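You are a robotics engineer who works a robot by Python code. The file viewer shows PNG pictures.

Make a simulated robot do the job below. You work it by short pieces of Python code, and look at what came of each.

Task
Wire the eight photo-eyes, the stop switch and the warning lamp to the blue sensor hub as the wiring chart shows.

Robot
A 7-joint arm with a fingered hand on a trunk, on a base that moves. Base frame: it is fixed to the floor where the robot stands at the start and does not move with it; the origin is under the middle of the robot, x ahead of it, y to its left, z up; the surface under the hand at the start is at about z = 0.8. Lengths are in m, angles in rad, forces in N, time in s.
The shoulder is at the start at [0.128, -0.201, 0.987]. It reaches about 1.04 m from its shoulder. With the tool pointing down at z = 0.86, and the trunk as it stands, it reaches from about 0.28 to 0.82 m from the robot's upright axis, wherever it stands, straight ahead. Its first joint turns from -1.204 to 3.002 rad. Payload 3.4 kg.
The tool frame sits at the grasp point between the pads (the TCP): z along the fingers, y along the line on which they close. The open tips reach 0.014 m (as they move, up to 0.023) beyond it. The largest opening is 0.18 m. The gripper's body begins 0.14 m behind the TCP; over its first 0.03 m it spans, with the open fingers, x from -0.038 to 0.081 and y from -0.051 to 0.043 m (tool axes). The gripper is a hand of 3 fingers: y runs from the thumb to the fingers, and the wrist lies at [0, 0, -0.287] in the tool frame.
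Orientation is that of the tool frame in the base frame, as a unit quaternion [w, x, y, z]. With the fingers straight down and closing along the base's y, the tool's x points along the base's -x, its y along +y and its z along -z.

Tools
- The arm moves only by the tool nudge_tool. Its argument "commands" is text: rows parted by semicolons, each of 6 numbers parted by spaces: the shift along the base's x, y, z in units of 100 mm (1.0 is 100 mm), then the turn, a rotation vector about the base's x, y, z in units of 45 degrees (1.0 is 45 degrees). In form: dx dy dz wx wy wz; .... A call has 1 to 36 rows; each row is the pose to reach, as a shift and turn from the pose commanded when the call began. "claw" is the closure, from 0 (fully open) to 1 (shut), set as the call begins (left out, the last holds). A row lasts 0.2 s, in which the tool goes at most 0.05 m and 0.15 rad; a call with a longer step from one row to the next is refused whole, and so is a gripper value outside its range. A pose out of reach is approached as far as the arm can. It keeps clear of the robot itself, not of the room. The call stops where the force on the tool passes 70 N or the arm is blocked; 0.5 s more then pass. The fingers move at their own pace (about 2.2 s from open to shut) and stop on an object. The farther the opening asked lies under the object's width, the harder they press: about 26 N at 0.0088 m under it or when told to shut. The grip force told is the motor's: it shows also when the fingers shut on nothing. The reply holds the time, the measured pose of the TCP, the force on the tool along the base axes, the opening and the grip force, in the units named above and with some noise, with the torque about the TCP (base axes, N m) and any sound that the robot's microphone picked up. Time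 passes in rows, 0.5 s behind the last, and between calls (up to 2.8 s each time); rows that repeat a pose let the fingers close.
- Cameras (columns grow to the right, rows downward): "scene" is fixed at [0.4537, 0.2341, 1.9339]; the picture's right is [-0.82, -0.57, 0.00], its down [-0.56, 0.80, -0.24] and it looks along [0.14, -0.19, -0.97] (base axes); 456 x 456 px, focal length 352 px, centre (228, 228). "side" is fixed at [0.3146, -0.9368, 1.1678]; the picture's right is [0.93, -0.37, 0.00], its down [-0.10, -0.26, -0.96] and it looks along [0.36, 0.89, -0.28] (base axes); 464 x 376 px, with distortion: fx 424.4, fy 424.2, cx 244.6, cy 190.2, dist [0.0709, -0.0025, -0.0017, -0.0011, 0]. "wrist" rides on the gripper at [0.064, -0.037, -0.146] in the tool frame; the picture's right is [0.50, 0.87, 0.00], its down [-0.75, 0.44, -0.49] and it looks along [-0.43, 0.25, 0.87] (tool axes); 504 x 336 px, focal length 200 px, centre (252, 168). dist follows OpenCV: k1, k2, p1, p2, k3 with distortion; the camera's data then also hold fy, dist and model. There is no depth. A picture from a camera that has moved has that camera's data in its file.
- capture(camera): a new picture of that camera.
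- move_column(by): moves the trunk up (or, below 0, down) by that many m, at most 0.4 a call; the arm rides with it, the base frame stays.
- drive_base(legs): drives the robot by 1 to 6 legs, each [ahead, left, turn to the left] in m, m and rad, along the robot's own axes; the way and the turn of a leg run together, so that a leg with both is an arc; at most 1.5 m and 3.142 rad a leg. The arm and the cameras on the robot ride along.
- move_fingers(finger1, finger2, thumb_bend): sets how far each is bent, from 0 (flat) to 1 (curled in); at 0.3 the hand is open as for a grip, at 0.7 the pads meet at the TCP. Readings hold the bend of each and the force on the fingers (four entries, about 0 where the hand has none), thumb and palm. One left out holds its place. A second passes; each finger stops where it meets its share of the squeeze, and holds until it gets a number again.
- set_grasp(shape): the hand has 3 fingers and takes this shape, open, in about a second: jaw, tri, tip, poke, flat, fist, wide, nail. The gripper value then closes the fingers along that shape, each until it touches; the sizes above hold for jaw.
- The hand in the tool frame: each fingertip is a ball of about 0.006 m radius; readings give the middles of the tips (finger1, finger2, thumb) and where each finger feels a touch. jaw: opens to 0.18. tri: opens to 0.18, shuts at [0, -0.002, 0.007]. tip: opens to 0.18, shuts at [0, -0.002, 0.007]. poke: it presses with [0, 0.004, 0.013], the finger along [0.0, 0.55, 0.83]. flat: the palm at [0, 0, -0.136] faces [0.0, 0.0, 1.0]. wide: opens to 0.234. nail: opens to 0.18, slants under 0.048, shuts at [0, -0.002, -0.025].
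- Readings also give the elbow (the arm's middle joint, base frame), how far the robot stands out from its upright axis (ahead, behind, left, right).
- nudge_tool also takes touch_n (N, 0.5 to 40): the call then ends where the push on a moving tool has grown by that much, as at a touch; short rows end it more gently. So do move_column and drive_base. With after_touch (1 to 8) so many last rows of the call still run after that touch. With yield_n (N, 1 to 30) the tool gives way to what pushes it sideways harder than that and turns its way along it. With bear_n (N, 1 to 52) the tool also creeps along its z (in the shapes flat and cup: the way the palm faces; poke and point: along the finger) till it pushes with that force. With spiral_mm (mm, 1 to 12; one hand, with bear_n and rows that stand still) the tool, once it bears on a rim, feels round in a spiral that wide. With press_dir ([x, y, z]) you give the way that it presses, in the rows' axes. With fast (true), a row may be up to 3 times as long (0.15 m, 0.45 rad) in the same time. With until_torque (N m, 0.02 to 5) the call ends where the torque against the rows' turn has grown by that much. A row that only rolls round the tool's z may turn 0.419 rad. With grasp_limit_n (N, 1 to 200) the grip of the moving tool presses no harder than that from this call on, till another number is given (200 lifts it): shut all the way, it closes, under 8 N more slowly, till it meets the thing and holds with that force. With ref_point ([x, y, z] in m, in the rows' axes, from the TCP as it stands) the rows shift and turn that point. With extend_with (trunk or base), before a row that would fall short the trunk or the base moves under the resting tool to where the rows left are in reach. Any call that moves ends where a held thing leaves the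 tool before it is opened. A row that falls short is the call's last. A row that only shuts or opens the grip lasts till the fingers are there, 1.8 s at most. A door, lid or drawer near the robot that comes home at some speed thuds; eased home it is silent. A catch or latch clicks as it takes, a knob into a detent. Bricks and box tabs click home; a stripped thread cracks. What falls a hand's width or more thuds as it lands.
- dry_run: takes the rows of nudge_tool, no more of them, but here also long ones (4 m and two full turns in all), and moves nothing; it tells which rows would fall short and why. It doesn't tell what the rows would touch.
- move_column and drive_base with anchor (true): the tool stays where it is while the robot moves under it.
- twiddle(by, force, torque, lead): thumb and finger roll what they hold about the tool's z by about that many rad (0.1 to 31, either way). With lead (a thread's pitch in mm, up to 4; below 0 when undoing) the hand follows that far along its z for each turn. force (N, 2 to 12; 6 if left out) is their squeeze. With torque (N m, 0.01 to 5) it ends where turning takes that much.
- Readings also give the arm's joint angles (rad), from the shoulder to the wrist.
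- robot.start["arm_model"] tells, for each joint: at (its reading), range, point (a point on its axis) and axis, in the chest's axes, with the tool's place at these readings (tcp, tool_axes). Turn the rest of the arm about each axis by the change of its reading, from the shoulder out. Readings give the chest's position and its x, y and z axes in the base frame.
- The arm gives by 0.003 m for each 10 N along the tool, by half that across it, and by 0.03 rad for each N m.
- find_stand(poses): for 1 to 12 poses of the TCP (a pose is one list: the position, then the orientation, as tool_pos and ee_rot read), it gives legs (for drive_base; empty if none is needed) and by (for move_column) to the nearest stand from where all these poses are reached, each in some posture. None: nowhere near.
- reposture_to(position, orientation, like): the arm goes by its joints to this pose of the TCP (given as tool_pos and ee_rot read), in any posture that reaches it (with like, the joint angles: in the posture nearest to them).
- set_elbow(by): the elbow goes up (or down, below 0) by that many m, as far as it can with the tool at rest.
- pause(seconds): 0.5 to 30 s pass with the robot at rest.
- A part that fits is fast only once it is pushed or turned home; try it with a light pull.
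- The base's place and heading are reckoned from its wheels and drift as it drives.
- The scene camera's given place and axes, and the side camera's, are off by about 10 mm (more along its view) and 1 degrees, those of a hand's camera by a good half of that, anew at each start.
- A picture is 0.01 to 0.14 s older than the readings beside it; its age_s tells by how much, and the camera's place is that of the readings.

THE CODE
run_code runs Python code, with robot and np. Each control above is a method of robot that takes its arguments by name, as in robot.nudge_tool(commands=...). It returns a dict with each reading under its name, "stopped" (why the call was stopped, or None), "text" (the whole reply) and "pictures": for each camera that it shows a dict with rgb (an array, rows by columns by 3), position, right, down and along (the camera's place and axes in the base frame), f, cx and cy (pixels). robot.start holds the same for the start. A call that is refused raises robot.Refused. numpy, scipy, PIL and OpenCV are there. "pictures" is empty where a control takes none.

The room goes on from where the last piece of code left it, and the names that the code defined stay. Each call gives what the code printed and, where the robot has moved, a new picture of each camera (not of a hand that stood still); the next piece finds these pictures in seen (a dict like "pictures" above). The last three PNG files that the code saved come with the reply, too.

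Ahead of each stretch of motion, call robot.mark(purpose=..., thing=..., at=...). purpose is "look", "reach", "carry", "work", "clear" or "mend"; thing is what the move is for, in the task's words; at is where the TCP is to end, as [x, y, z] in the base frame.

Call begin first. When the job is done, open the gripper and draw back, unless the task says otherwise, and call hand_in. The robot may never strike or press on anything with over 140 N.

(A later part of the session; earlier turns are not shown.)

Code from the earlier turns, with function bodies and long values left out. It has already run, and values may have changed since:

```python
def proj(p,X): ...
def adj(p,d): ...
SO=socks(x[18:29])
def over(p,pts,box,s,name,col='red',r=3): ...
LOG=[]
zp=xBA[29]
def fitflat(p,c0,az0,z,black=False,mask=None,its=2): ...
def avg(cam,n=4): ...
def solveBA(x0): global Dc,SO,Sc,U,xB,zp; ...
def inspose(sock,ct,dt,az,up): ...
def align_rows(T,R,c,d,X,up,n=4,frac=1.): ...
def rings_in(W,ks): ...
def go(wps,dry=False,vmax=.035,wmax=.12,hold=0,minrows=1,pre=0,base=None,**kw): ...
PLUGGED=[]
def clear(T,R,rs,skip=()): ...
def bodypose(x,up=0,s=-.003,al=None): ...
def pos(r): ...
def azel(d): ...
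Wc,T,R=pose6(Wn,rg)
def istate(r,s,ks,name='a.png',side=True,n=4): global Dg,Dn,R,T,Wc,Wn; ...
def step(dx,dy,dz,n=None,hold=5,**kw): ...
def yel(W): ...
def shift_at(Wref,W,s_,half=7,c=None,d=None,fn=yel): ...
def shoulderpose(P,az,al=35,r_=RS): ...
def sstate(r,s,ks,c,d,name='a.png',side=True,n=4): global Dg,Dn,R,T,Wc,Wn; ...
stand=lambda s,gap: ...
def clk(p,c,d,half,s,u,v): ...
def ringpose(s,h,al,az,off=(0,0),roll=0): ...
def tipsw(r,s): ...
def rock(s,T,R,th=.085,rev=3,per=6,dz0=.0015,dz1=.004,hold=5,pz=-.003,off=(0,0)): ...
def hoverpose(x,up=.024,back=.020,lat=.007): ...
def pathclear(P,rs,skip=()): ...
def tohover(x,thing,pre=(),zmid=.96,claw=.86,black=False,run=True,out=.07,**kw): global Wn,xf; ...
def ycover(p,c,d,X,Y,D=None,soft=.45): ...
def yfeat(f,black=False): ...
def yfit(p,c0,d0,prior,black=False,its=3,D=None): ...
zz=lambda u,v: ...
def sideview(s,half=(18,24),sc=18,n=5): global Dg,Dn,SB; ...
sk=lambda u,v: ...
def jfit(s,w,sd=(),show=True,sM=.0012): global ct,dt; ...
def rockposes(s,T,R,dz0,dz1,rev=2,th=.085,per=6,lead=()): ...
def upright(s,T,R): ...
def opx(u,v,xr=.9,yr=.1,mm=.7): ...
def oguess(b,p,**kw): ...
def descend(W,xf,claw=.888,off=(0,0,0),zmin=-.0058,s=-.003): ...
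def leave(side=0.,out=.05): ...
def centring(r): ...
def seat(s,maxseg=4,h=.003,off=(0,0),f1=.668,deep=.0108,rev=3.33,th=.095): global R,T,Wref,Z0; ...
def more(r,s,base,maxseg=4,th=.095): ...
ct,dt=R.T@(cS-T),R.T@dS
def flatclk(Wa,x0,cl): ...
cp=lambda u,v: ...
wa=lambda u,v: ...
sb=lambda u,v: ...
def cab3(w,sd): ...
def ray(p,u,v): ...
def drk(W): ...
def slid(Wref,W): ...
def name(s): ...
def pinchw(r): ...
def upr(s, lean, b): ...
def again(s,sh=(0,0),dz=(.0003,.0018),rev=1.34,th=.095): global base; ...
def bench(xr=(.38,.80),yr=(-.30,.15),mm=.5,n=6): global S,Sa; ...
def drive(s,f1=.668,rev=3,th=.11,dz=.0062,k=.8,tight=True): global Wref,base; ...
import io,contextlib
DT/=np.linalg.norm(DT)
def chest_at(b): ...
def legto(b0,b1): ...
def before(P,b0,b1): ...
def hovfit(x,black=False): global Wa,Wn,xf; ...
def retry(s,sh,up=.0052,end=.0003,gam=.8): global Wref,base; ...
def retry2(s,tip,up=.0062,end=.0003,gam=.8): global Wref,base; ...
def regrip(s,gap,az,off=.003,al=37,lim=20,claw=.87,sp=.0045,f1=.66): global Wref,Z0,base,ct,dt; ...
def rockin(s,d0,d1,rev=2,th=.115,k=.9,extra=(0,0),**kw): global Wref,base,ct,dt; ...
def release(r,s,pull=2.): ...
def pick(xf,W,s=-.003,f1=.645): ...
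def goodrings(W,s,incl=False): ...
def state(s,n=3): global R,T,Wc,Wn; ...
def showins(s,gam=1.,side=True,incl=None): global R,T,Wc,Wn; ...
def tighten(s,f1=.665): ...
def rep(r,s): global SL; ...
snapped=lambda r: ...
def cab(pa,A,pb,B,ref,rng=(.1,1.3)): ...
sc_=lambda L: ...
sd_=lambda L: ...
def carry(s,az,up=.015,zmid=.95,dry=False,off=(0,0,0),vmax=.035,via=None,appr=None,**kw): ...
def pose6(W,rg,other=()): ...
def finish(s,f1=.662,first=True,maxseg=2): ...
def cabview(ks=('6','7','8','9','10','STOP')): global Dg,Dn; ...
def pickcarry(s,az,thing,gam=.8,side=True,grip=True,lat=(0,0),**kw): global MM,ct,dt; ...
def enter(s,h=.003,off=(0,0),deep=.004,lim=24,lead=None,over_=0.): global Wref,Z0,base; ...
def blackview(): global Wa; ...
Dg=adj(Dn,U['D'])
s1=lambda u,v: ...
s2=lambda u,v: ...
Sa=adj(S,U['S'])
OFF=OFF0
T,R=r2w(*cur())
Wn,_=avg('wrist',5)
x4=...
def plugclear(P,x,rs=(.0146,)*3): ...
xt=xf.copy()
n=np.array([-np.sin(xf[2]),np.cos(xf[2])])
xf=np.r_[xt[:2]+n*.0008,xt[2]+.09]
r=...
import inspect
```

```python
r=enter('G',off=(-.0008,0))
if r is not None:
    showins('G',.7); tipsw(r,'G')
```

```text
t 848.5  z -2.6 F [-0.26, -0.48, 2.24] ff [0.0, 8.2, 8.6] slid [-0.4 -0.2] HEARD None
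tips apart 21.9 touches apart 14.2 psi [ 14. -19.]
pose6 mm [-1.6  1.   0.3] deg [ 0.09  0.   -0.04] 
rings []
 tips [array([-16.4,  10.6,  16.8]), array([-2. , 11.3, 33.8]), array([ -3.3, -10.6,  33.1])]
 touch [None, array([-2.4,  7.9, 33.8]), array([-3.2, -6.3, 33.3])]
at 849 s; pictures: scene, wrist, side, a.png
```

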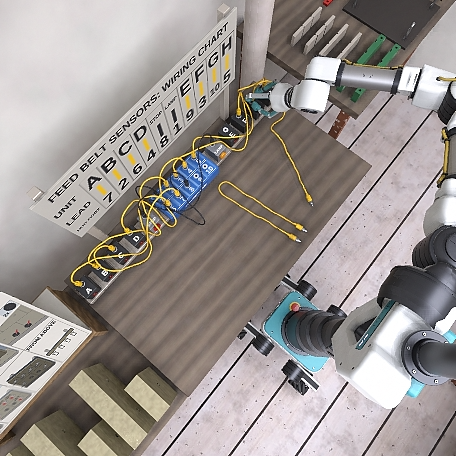

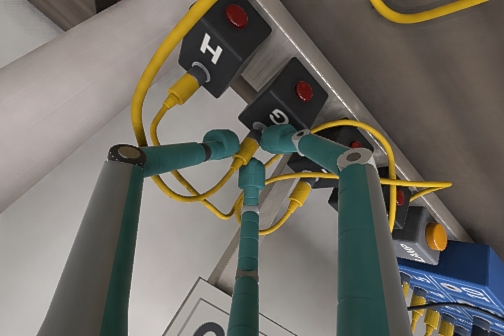

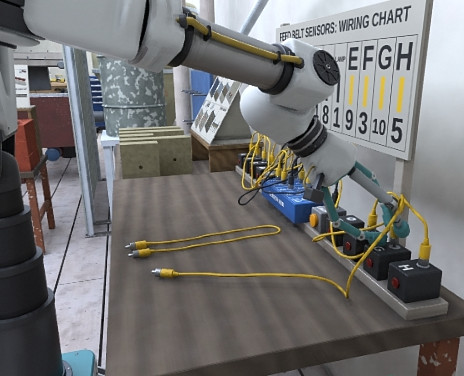

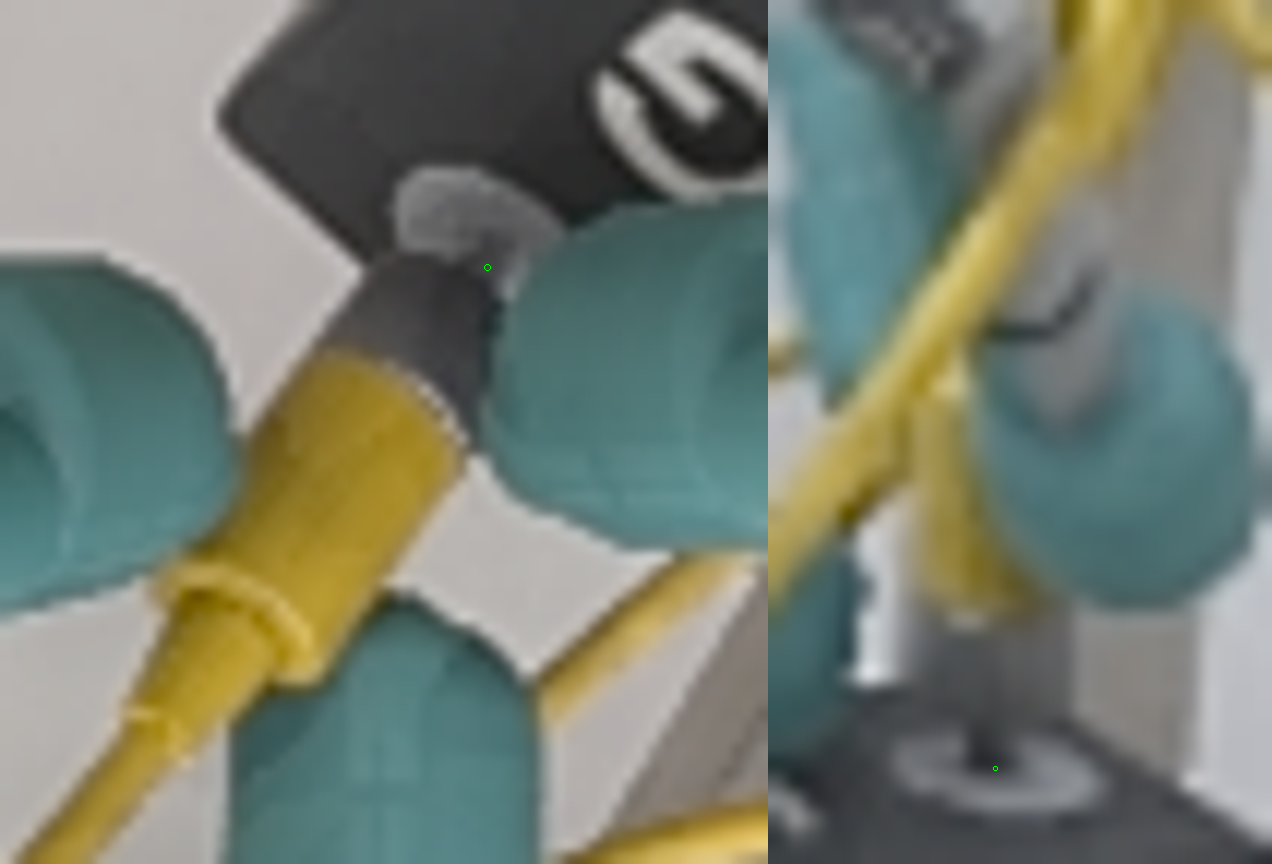

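```python
r=finish('G')
print('snapped',snapped(r) if r else None)
```

```text
t 850.9  z -5.1 F [-0.67, -0.84, 4.39] ff [0.0, 8.6, 8.7] slid [-0.9 -0.6] HEARD None
tips apart 21.9 touches apart 14.7 psi [ 20. -32.]
pose6 mm [-1.6  1.   0.3] deg [ 0.09  0.   -0.04] 
pinch [-0.5 -1.4 30.1] f1 tip [-14.6   8.9  14.6] rings []
gain 1.8
tips apart 21.8 touches apart 15.3 psi [ 29. -18.]
force=[-0.8, -0.2, 3.8]; finger forces=[1.2, 11.1, 0.0, 0.1, 11.9, 0.0]; fingertips=[[0.0142, 0.0076, 0.0067], [-0.0009, 0.0098, 0.0029], [0.0002, -0.0118, 0.0056]]
pose6 mm [-1.6  1.   0.3] deg [ 0.09  0.   -0.04] 
pinch [-2.1  0.8 28.8] f1 tip [-12.1   7.   17.1] rings []
t 856.0  z -8.7 F [-0.25, -0.05, 7.27] ff [1.4, 11.0, 11.8] slid [-1.3 -1.1] HEARD snap
tips apart 21.2 touches apart 14.8 psi [ 38. -23.]
pose6 mm [-1.6  1.   0.3] deg [ 0.09  0.   -0.04] 
pinch [ 0.4 -1.2 26. ] f1 tip [-8.9  5.8 13.5] rings []
snapped True
at 856 s; pictures: scene, wrist, side
```

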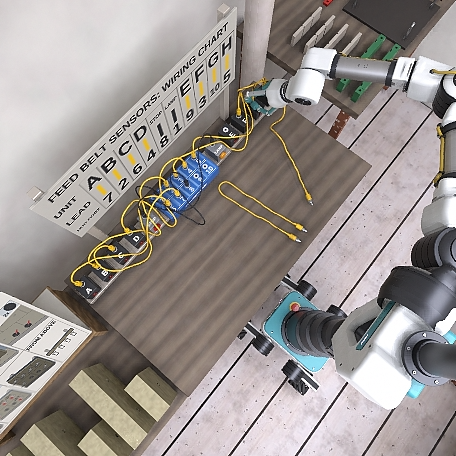

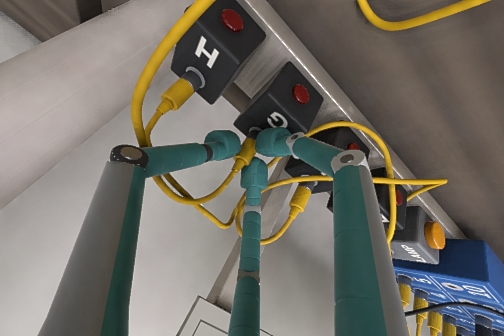

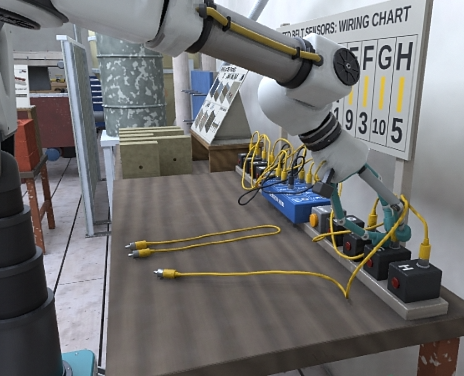

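```python
r=release(r,'G')
bench((.38,.90),(-.56,.02),.6)
```

```text
pull: F [0.26, 0.49, -4.68] rose 1.6 HEARD None None [1.1, 10.4, 0.0, 0.1, 10.5, 0.0]
at 857 s; pictures: scene, wrist, side, a.png
```

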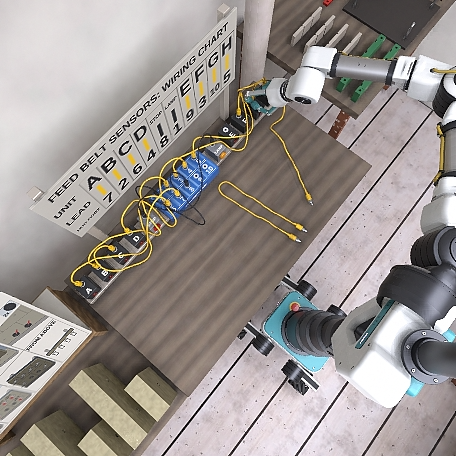

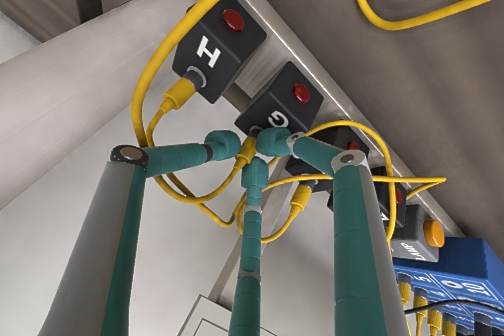

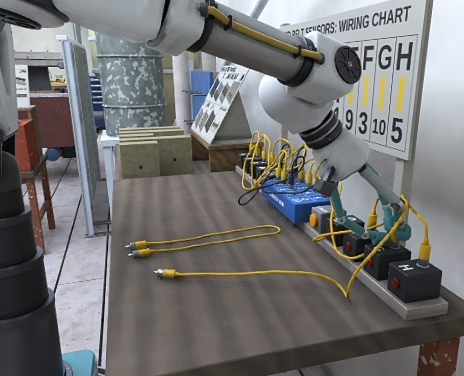

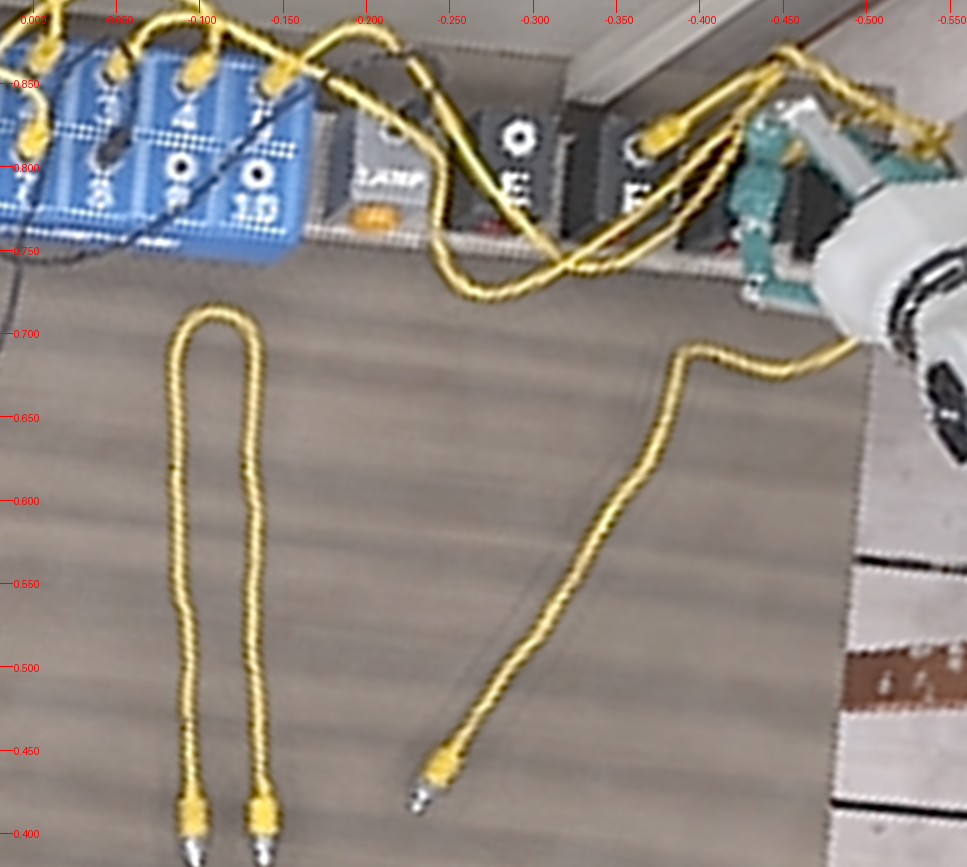

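```python
x,e=fitflat(Sa,(.438,-.243),-.55,zp,its=3); print(x,e)
x4=x
tohover(tuple(x),'plug of the lead from photo-eye G',pre=leave(),out=.08,zmid=.965,vmax=.04,wmax=.135,claw=.865,run=False)
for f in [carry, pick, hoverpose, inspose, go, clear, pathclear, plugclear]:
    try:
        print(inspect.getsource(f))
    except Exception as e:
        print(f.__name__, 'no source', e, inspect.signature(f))
cabview(('8','9','10','E','LAMP'))
```

```text
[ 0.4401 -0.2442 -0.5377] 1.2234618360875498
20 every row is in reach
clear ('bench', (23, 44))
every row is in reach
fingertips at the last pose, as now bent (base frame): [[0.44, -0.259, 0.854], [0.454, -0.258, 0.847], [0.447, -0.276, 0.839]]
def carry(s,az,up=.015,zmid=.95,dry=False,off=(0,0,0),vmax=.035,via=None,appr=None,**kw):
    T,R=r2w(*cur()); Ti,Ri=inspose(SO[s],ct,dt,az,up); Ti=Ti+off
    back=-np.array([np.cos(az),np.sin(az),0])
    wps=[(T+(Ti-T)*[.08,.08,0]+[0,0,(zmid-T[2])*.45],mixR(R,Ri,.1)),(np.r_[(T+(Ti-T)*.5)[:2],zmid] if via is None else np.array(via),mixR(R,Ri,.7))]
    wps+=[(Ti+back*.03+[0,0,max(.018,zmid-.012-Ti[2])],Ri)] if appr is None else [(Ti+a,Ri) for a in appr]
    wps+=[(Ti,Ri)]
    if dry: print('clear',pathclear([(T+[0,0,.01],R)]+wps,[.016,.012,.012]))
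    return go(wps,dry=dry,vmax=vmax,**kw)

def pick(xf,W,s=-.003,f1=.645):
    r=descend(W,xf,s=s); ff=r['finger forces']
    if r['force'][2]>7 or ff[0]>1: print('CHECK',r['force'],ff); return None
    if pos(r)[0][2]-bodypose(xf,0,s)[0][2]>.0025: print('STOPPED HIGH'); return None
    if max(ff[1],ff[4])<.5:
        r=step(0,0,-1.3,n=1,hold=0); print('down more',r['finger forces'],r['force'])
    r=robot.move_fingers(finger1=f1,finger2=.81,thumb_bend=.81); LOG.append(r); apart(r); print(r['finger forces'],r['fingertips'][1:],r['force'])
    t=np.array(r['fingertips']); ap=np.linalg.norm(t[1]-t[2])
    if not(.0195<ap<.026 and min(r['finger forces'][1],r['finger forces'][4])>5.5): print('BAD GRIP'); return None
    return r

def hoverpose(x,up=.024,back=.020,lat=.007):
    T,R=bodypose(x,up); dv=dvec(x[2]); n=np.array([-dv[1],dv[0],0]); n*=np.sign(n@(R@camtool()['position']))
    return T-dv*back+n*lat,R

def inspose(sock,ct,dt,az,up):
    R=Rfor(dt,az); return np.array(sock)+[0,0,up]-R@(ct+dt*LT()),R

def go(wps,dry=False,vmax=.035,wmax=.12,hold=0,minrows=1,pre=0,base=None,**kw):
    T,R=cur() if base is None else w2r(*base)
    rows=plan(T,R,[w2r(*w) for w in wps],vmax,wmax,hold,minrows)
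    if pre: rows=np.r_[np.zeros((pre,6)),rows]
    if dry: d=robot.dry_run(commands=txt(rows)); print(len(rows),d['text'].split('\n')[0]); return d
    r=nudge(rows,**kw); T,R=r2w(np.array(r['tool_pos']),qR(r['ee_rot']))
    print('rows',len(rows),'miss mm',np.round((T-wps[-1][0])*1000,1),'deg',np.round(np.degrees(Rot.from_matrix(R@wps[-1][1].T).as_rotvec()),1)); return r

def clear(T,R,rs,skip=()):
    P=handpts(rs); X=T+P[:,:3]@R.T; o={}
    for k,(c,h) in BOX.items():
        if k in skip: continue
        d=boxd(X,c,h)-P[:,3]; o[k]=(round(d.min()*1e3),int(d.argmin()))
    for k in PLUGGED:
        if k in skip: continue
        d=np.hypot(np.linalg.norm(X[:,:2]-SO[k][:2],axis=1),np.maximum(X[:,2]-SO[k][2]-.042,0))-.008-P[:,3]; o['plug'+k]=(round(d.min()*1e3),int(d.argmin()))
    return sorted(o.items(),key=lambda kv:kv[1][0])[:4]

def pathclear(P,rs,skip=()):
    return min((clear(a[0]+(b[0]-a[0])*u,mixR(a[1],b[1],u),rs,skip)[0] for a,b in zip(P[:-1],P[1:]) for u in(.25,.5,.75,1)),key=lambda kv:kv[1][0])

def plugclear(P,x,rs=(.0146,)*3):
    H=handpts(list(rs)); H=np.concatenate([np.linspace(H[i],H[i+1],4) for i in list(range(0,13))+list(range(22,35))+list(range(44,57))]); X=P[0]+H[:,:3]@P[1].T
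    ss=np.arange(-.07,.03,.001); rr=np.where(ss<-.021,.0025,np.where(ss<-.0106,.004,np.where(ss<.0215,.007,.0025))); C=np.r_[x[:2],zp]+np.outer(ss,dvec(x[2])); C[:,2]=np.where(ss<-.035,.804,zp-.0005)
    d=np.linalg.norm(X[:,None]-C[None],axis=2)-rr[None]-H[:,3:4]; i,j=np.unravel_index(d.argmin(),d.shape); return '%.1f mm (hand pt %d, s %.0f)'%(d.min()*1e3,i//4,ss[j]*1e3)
at 857 s; pictures: scene, wrist, side, b.png
```

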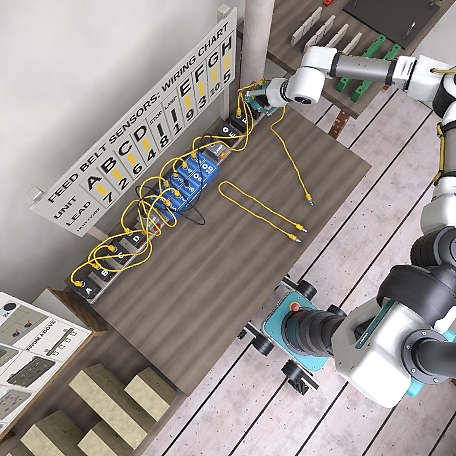

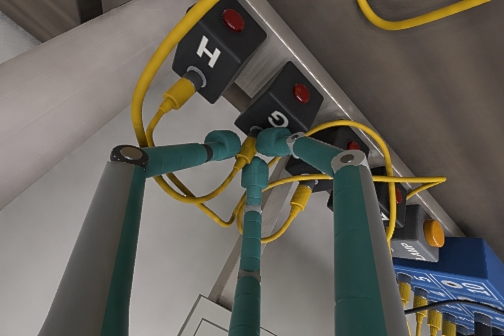

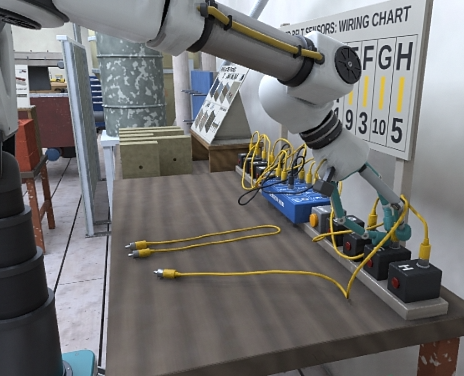

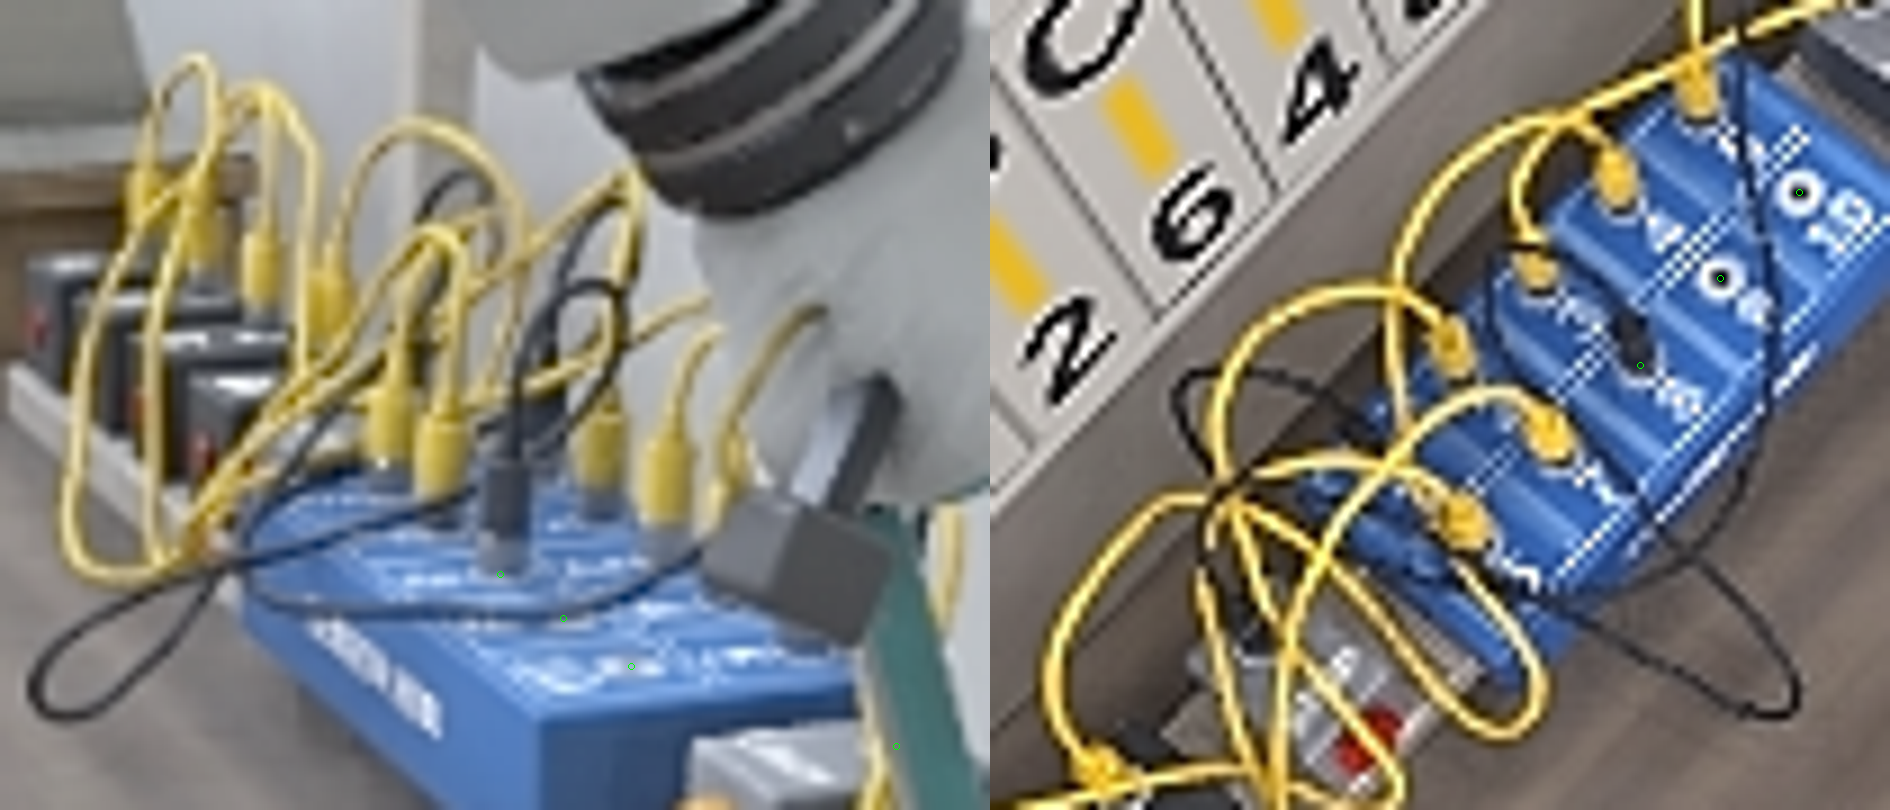

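```python
A=np.array([(1735,40),(1745,150),(1757,220),(1766,265),(1772,300),(1775,360),(1760,460),(1715,545)],float); A=(A-[990,0])/9+[115,145]-.5
B=np.array([(240,590),(300,605),(400,610),(500,612),(580,608),(640,585),(700,545),(720,490),(770,370),(820,312)],float)/9+[235,125]-.5
C=cab(Sa,A,Dg,B,'10'); C=cab(Sa,A,Dg,B,'9')
print(SO['9'],SO['10'],SO['5'],SO['4'],SO['8'])
for az in(-.05,-.15,-.25,-.35):
    Ti,Ri=inspose(SO['10'],ct,DT,az,-.007); print(az,clear(Ti,Ri,[.012]*3))
    Ti,Ri=inspose(SO['9'],ct,DT,az,-.007); PLUGGED.append('10'); print('   9',clear(Ti,Ri,[.012]*3)); PLUGGED.pop()
```

```text
[30. -9. 77.] 0.1 | [19.  6. 28.] 0.1 | [ 5. 21. 13.] 0.1 | [-7. 32.  8.] 0.1 | [-16.  41.   6.] 0.2 | [-29.  58.   3.] 0.1 | [-45.  91.  -3.] 0.1 | [-50. 125.  -8.] 0.1 | 
[ 26. -52.  77.] 0.1 | [ 15. -37.  28.] 0.1 | [  1. -22.  13.] 0.1 | [-11. -12.   8.] 0.1 | [-20.  -3.   6.] 0.2 | [-33.  15.   3.] 0.1 | [-49.  47.  -3.] 0.1 | [-54.  81.  -8.] 0.1 | 
[ 0.7822 -0.0715  0.8672] [ 0.7782 -0.1152  0.8672] [ 0.8257 -0.1196  0.8672] [ 0.8297 -0.0759  0.8672] [ 0.7862 -0.0279  0.8672]
-0.05 [('hub', (9, 0)), ('plug5', (29, 44)), ('plug4', (40, 22)), ('LAMP', (43, 45))]
   9 [('plug10', (4, 49)), ('hub', (9, 0)), ('plug8', (15, 25)), ('plug4', (29, 44))]
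-0.15 [('hub', (9, 0)), ('plug5', (29, 22)), ('plug4', (40, 22)), ('LAMP', (43, 45))]
   9 [('plug10', (7, 49)), ('hub', (9, 0)), ('plug8', (14, 25)), ('plug4', (29, 22))]
-0.25 [('hub', (9, 0)), ('plug5', (28, 22)), ('plug4', (39, 22)), ('LAMP', (43, 45))]
   9 [('hub', (9, 0)), ('plug10', (9, 48)), ('plug8', (13, 26)), ('plug4', (28, 22))]
-0.35 [('hub', (9, 0)), ('plug5', (27, 22)), ('plug4', (39, 22)), ('LAMP', (43, 44))]
   9 [('hub', (9, 0)), ('plug10', (11, 48)), ('plug8', (13, 26)), ('plug4', (27, 22))]
at 857 s; pictures: none, as the robot has not moved
```

```python
r=tohover(tuple(x4),'other plug of the lead from photo-eye G',pre=leave(),out=.08,zmid=.965,vmax=.04,wmax=.135,claw=.865)
print(xf)
```

```text
20 every row is in reach
clear ('bench', (23, 44))
rows 20 miss mm [-0.4 -1.   3.7] deg [-0.1 -0.  -0.2]
t=861.5; stopped=None; force=[-0.5, -0.2, -0.4]; joint angles=[1.44, 1.04, -2.011, 1.29, -1.002, 1.688, 1.607]
plug [ 0.4396 -0.2429 -0.5978] moved mm [-0.4  1.3] deg -3.4 e [np.float64(1.04), np.float64(1.04), np.float64(1.04)]
[ 0.4396 -0.2429 -0.5978]
at 861 s; pictures: scene, wrist, side, a.png
```

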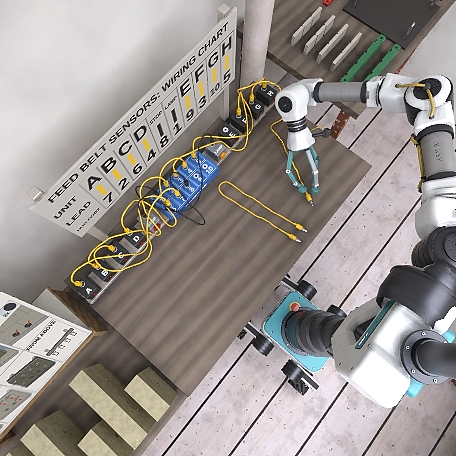

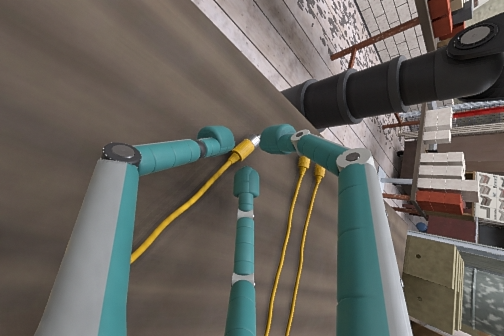

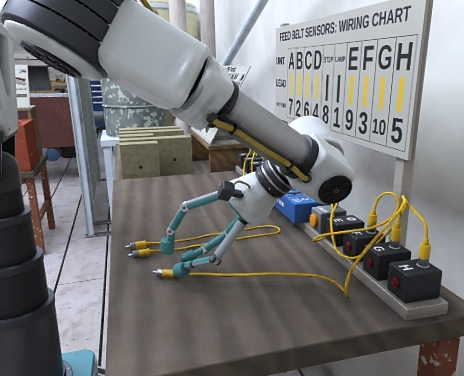

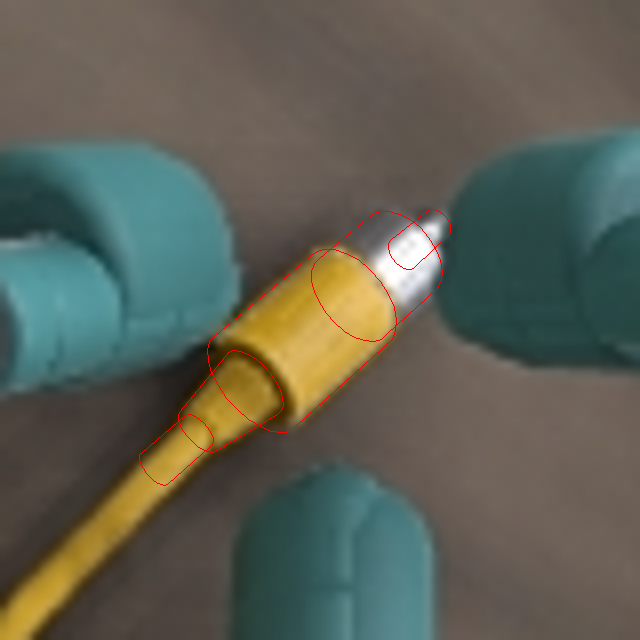

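```python
dt=DT.copy()
d=carry('10',-.2,dry=True,off=[.002,0,0],zmid=.945)
if 'every row' in d['text']:
    r=pickcarry('10',-.2,'plug of the lead from photo-eye G to hub port 10',gam=.8,zmid=.945)
else: print(d['text'][:800])
```

```text
clear ('hub', (28, 0))
17 every row is in reach
end - plan mm [-0.9  0.5  0.1] rows 12  [-0.3, 0.4, 0.9] [0.0, 0.0, 0.0, 0.1, 0.4, 0.1]
down more [0.0, 0.0, 0.0, 0.0, 2.1, 0.0] [1.6, -0.6, 2.7]
tips apart 22.4 touches apart 15.2 psi [ 25. -17.]
[0.1, 7.8, 0.0, 0.0, 8.1, 0.0] [[-0.0047, 0.0084, 0.0039], [0.0001, -0.0132, 0.0072]] [-0.3, 0.1, -0.5]
clear ('bench', (22, 44))
18 every row is in reach
rows 18 miss mm [ 1.5 -1.6 -1.3] deg [ 0.1  0.  -0.2]
t=870.3; stopped=None; force=[-0.5, 0.1, -0.3]; finger forces=[0.0, 7.5, 0.0, 0.0, 7.6, 0.0]; fingertips=[[0.0171, 0.0099, 0.0074], [-0.0037, 0.0079, 0.0027], [0.0005, -0.0119, 0.0061]]
tips apart 20.5 touches apart 15.6 psi [42. 17.]
pose6 mm [-0.8  0.  -0. ] deg [-0.06 -0.03  0.08] rms 0.48
rings ['10', 'E']
at 870 s; pictures: scene, wrist, side, a.png
```

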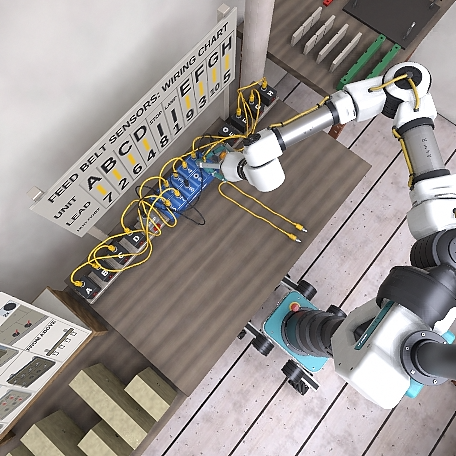

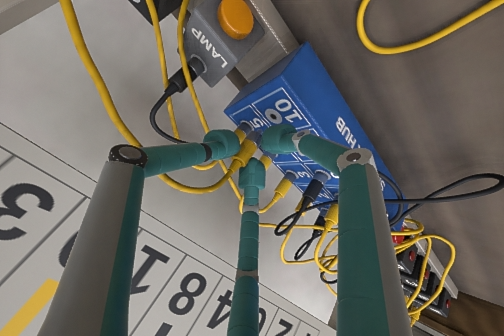

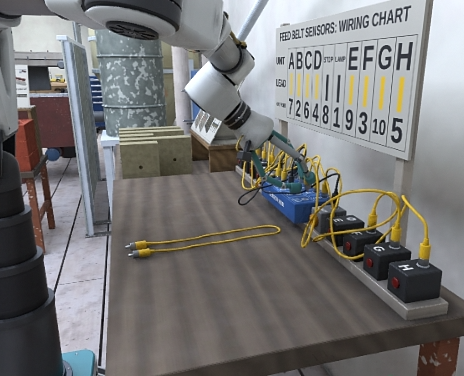

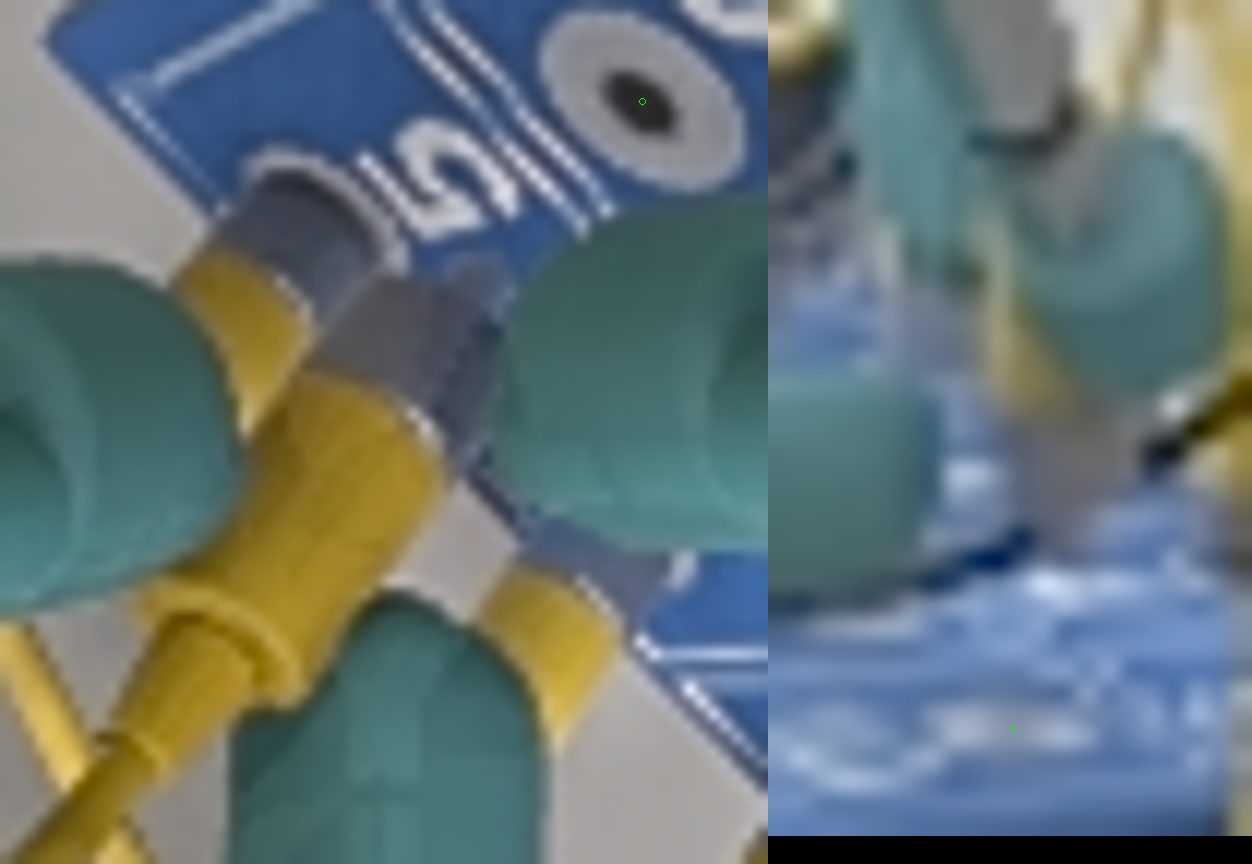

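```python
with contextlib.redirect_stdout(io.StringIO()):
    rg=rings_in(Wn,['10','E','9'])
print(rg,{k:proj(Wc,SO[k])[0].round(2) for k in rg})
jfit('10',[(128,757),(220,650),(478,281),(372,420)],[(.010,(1072,420)),(.0215,(1075,505)),(.0272,(1072,552))]); centring(r)
```

```text
{'10': array([273.4621, 116.6027]), 'E': array([129.3614, -12.0961])} {'10': array([273.51, 116.5 ]), 'E': array([129.31, -12.02])}
res [ 2.2 -1.2 -2.1 -0.2  0.3 -1.1 -0.4  1.8 -0.3 -2.4 -0.6 -0.1 -0.3  0.5  0.9 -0.  -0.1] sd tilt 1.3
ct [-0.0009 -0.0032  0.009 ] dt [0.6764 0.1921 0.7111] alpha 45 pinch at s -3.0 tip [ 5.4 -0.9 15.6] top leans [-2.4 -0.5]
axis beyond the tips line mm 2.7 finger1 gap mm 5.2
at 870 s; pictures: a.png
```

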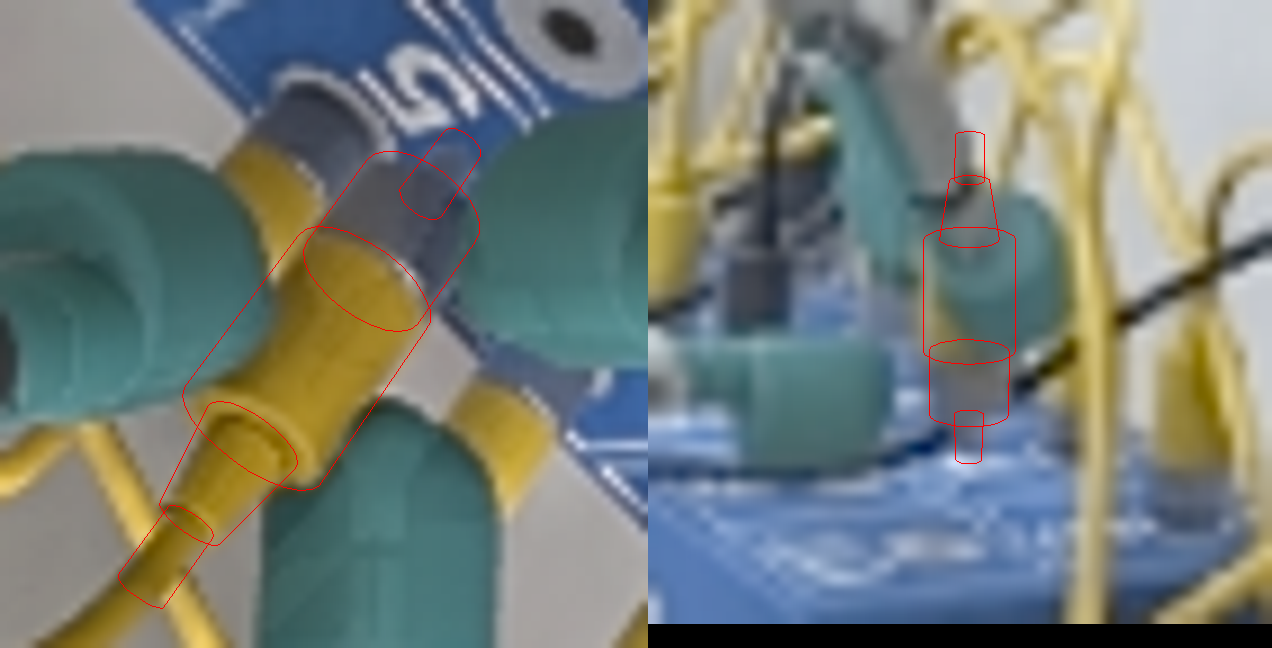

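```python
r=enter('10',off=(-.0008,0))
if r is not None:
    showins('10',.8); tipsw(r,'10')
```

```text
t 872.5  z -2.1 F [-0.26, -0.6, 2.24] ff [0.0, 7.3, 8.3] slid [-0.3 -0.1] HEARD None
tips apart 22.3 touches apart 13.9 psi [22. -4.]
pose6 mm [-1.7 -0.2  1. ] deg [ 0.05 -0.01 -0.05] rms 0.09
rings ['E']
 tips [array([-18.5,   8.9,  15.1]), array([-5.3, 12.6, 32.4]), array([-4.1, -9.6, 32.5])]
 touch [None, array([-4.6,  8.4, 32.8]), array([-3.5, -5.5, 32.2])]
at 873 s; pictures: scene, wrist, side, a.png
```

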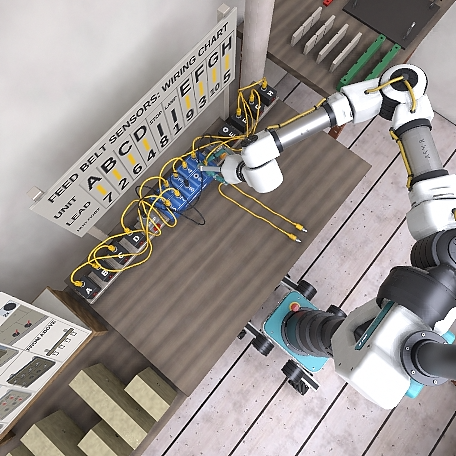

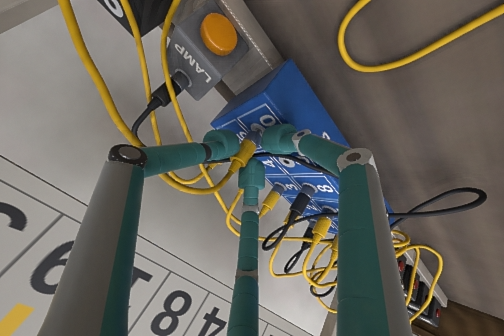

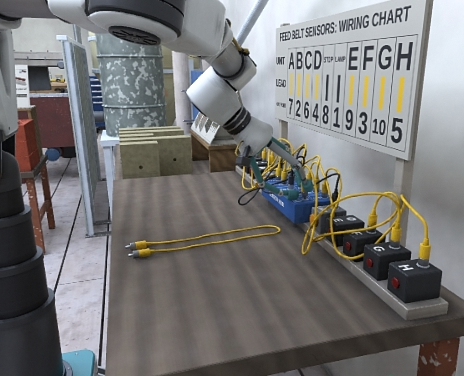

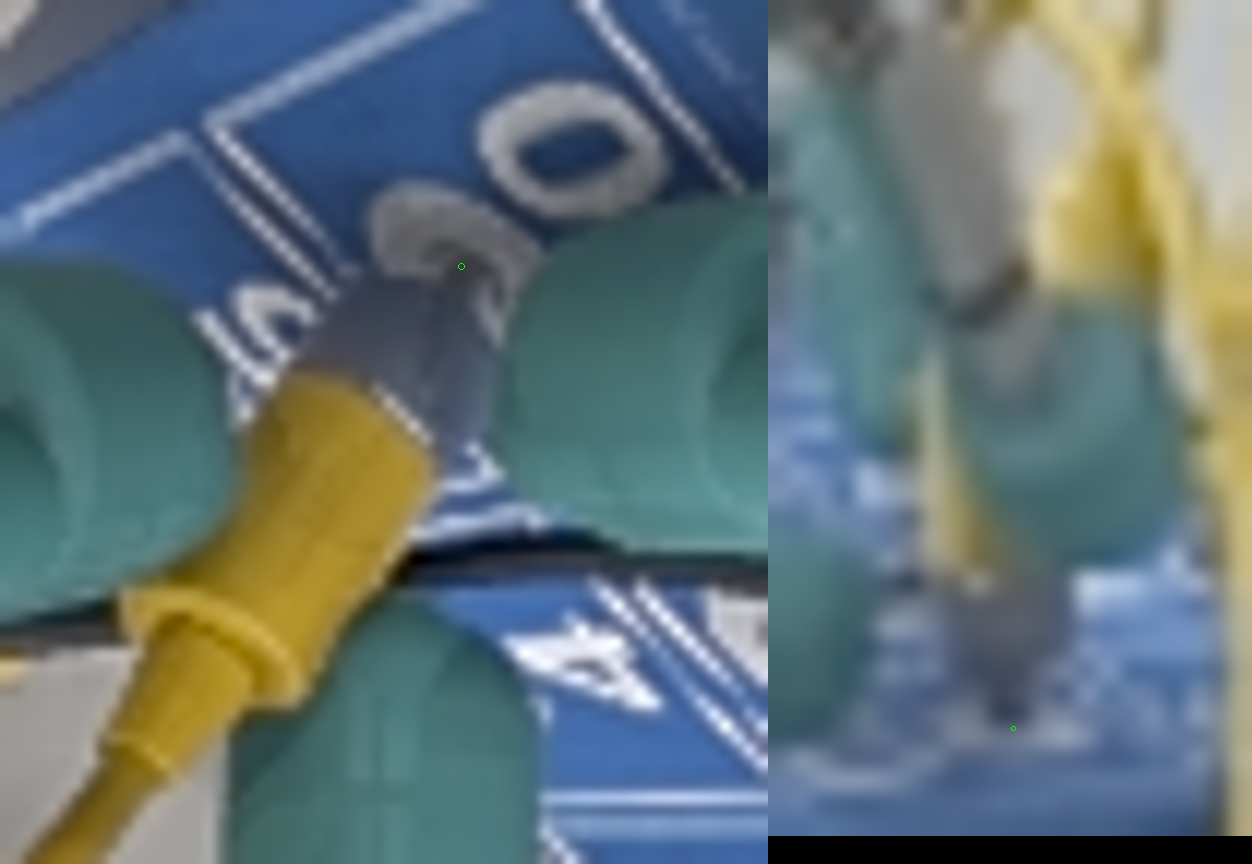

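```python
r=finish('10')
print('snapped',snapped(r) if r else None)
```

```text
t 874.7  z -4.2 F [0.08, -1.17, 3.68] ff [0.0, 7.6, 8.3] slid [-0.8 -0.5] HEARD None
tips apart 22.3 touches apart 15.0 psi [ 38. -10.]
pose6 mm [-0.9  0.9  1.1] deg [ 0.05 -0.01 -0.02] rms 0.09
pinch [-1.7  0.8 29.5] f1 tip [-17.4   8.3  13.8] rings ['E']
gain 1.2
tips apart 21.5 touches apart 14.3 psi [ 44. -23.]
force=[-0.8, 0.2, 4.1]; finger forces=[0.1, 10.2, 0.0, 0.0, 11.1, 0.0]; fingertips=[[0.0139, 0.0078, 0.0084], [-0.0013, 0.0104, 0.0032], [0.0002, -0.0109, 0.006]]
pose6 mm [-0.  -0.3 -0.1] deg [ 0.05 -0.01 -0.01] rms 0.19
pinch [-2.6  1.8 27.7] f1 tip [-13.3   7.2  15. ] rings ['9', 'E']
t 879.8  z -6.7 F [-0.22, 0.42, 6.57] ff [0.0, 11.2, 11.2] slid [-1.3 -0.1] HEARD None
tips apart 21.4 touches apart 14.5 psi [26. -6.]
pose6 mm [-1.4 -0.8  0.2] deg [-0.01 -0.01 -0.  ] rms 0.22
pinch [-0.4  0.  23.1] f1 tip [-12.    5.5  11.4] rings ['9', 'E']
t 882.4  z -10.5 F [-0.44, -0.6, 6.48] ff [0.0, 10.7, 11.8] slid [-0.7  0.3] HEARD snap
tips apart 21.4 touches apart 14.6 psi [ 26. -10.]
pose6 mm [-1.2  0.8  0.8] deg [ 0.06 -0.01 -0.03] rms 0.06
pinch [-1.3  1.9 22.5] f1 tip [-13.    6.9   9.9] rings ['E']
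snapped True
at 882 s; pictures: scene, wrist, side
```

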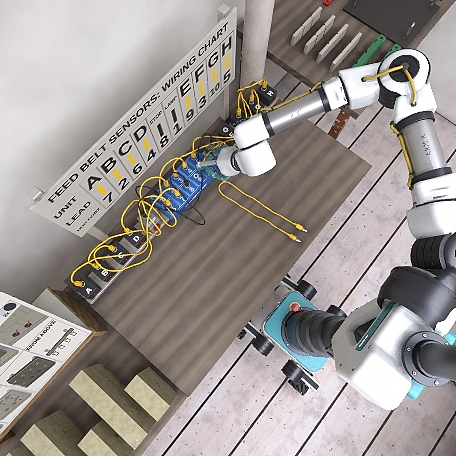

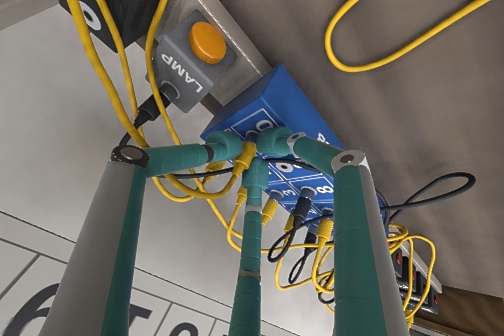

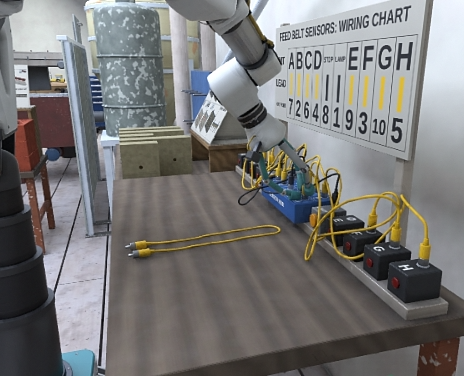

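```python
r=release(r,'10')
bench((.36,.90),(-.50,.05),.6)
x6,e6=fitflat(Sa,(.411,-.138),0.,zp,its=3); x7,e7=fitflat(Sa,(.411,-.095),-.04,zp,its=3); print(x6,e6,x7,e7)
Dn,_=avg('side',8); Dg=adj(Dn,U['D']); Dg['rgb']=(255*(Dn['rgb']/255.)**.7).astype(np.uint8)
over(Dg,[SO[k] for k in('9','10','E','LAMP','F','G')],(270,160,440,280),7,None,'lime',3).save('b.png')
```

```text
pull: F [-0.48, -0.79, -3.75] rose 2.1 HEARD None None [0.0, 10.0, 0.0, 0.1, 10.4, 0.0]
[ 0.4104 -0.1379  0.0169] 1.3960340784577987 [ 0.4099 -0.096  -0.0172] 1.371900014428397
at 883 s; pictures: scene, wrist, side, a.png, b.png
```

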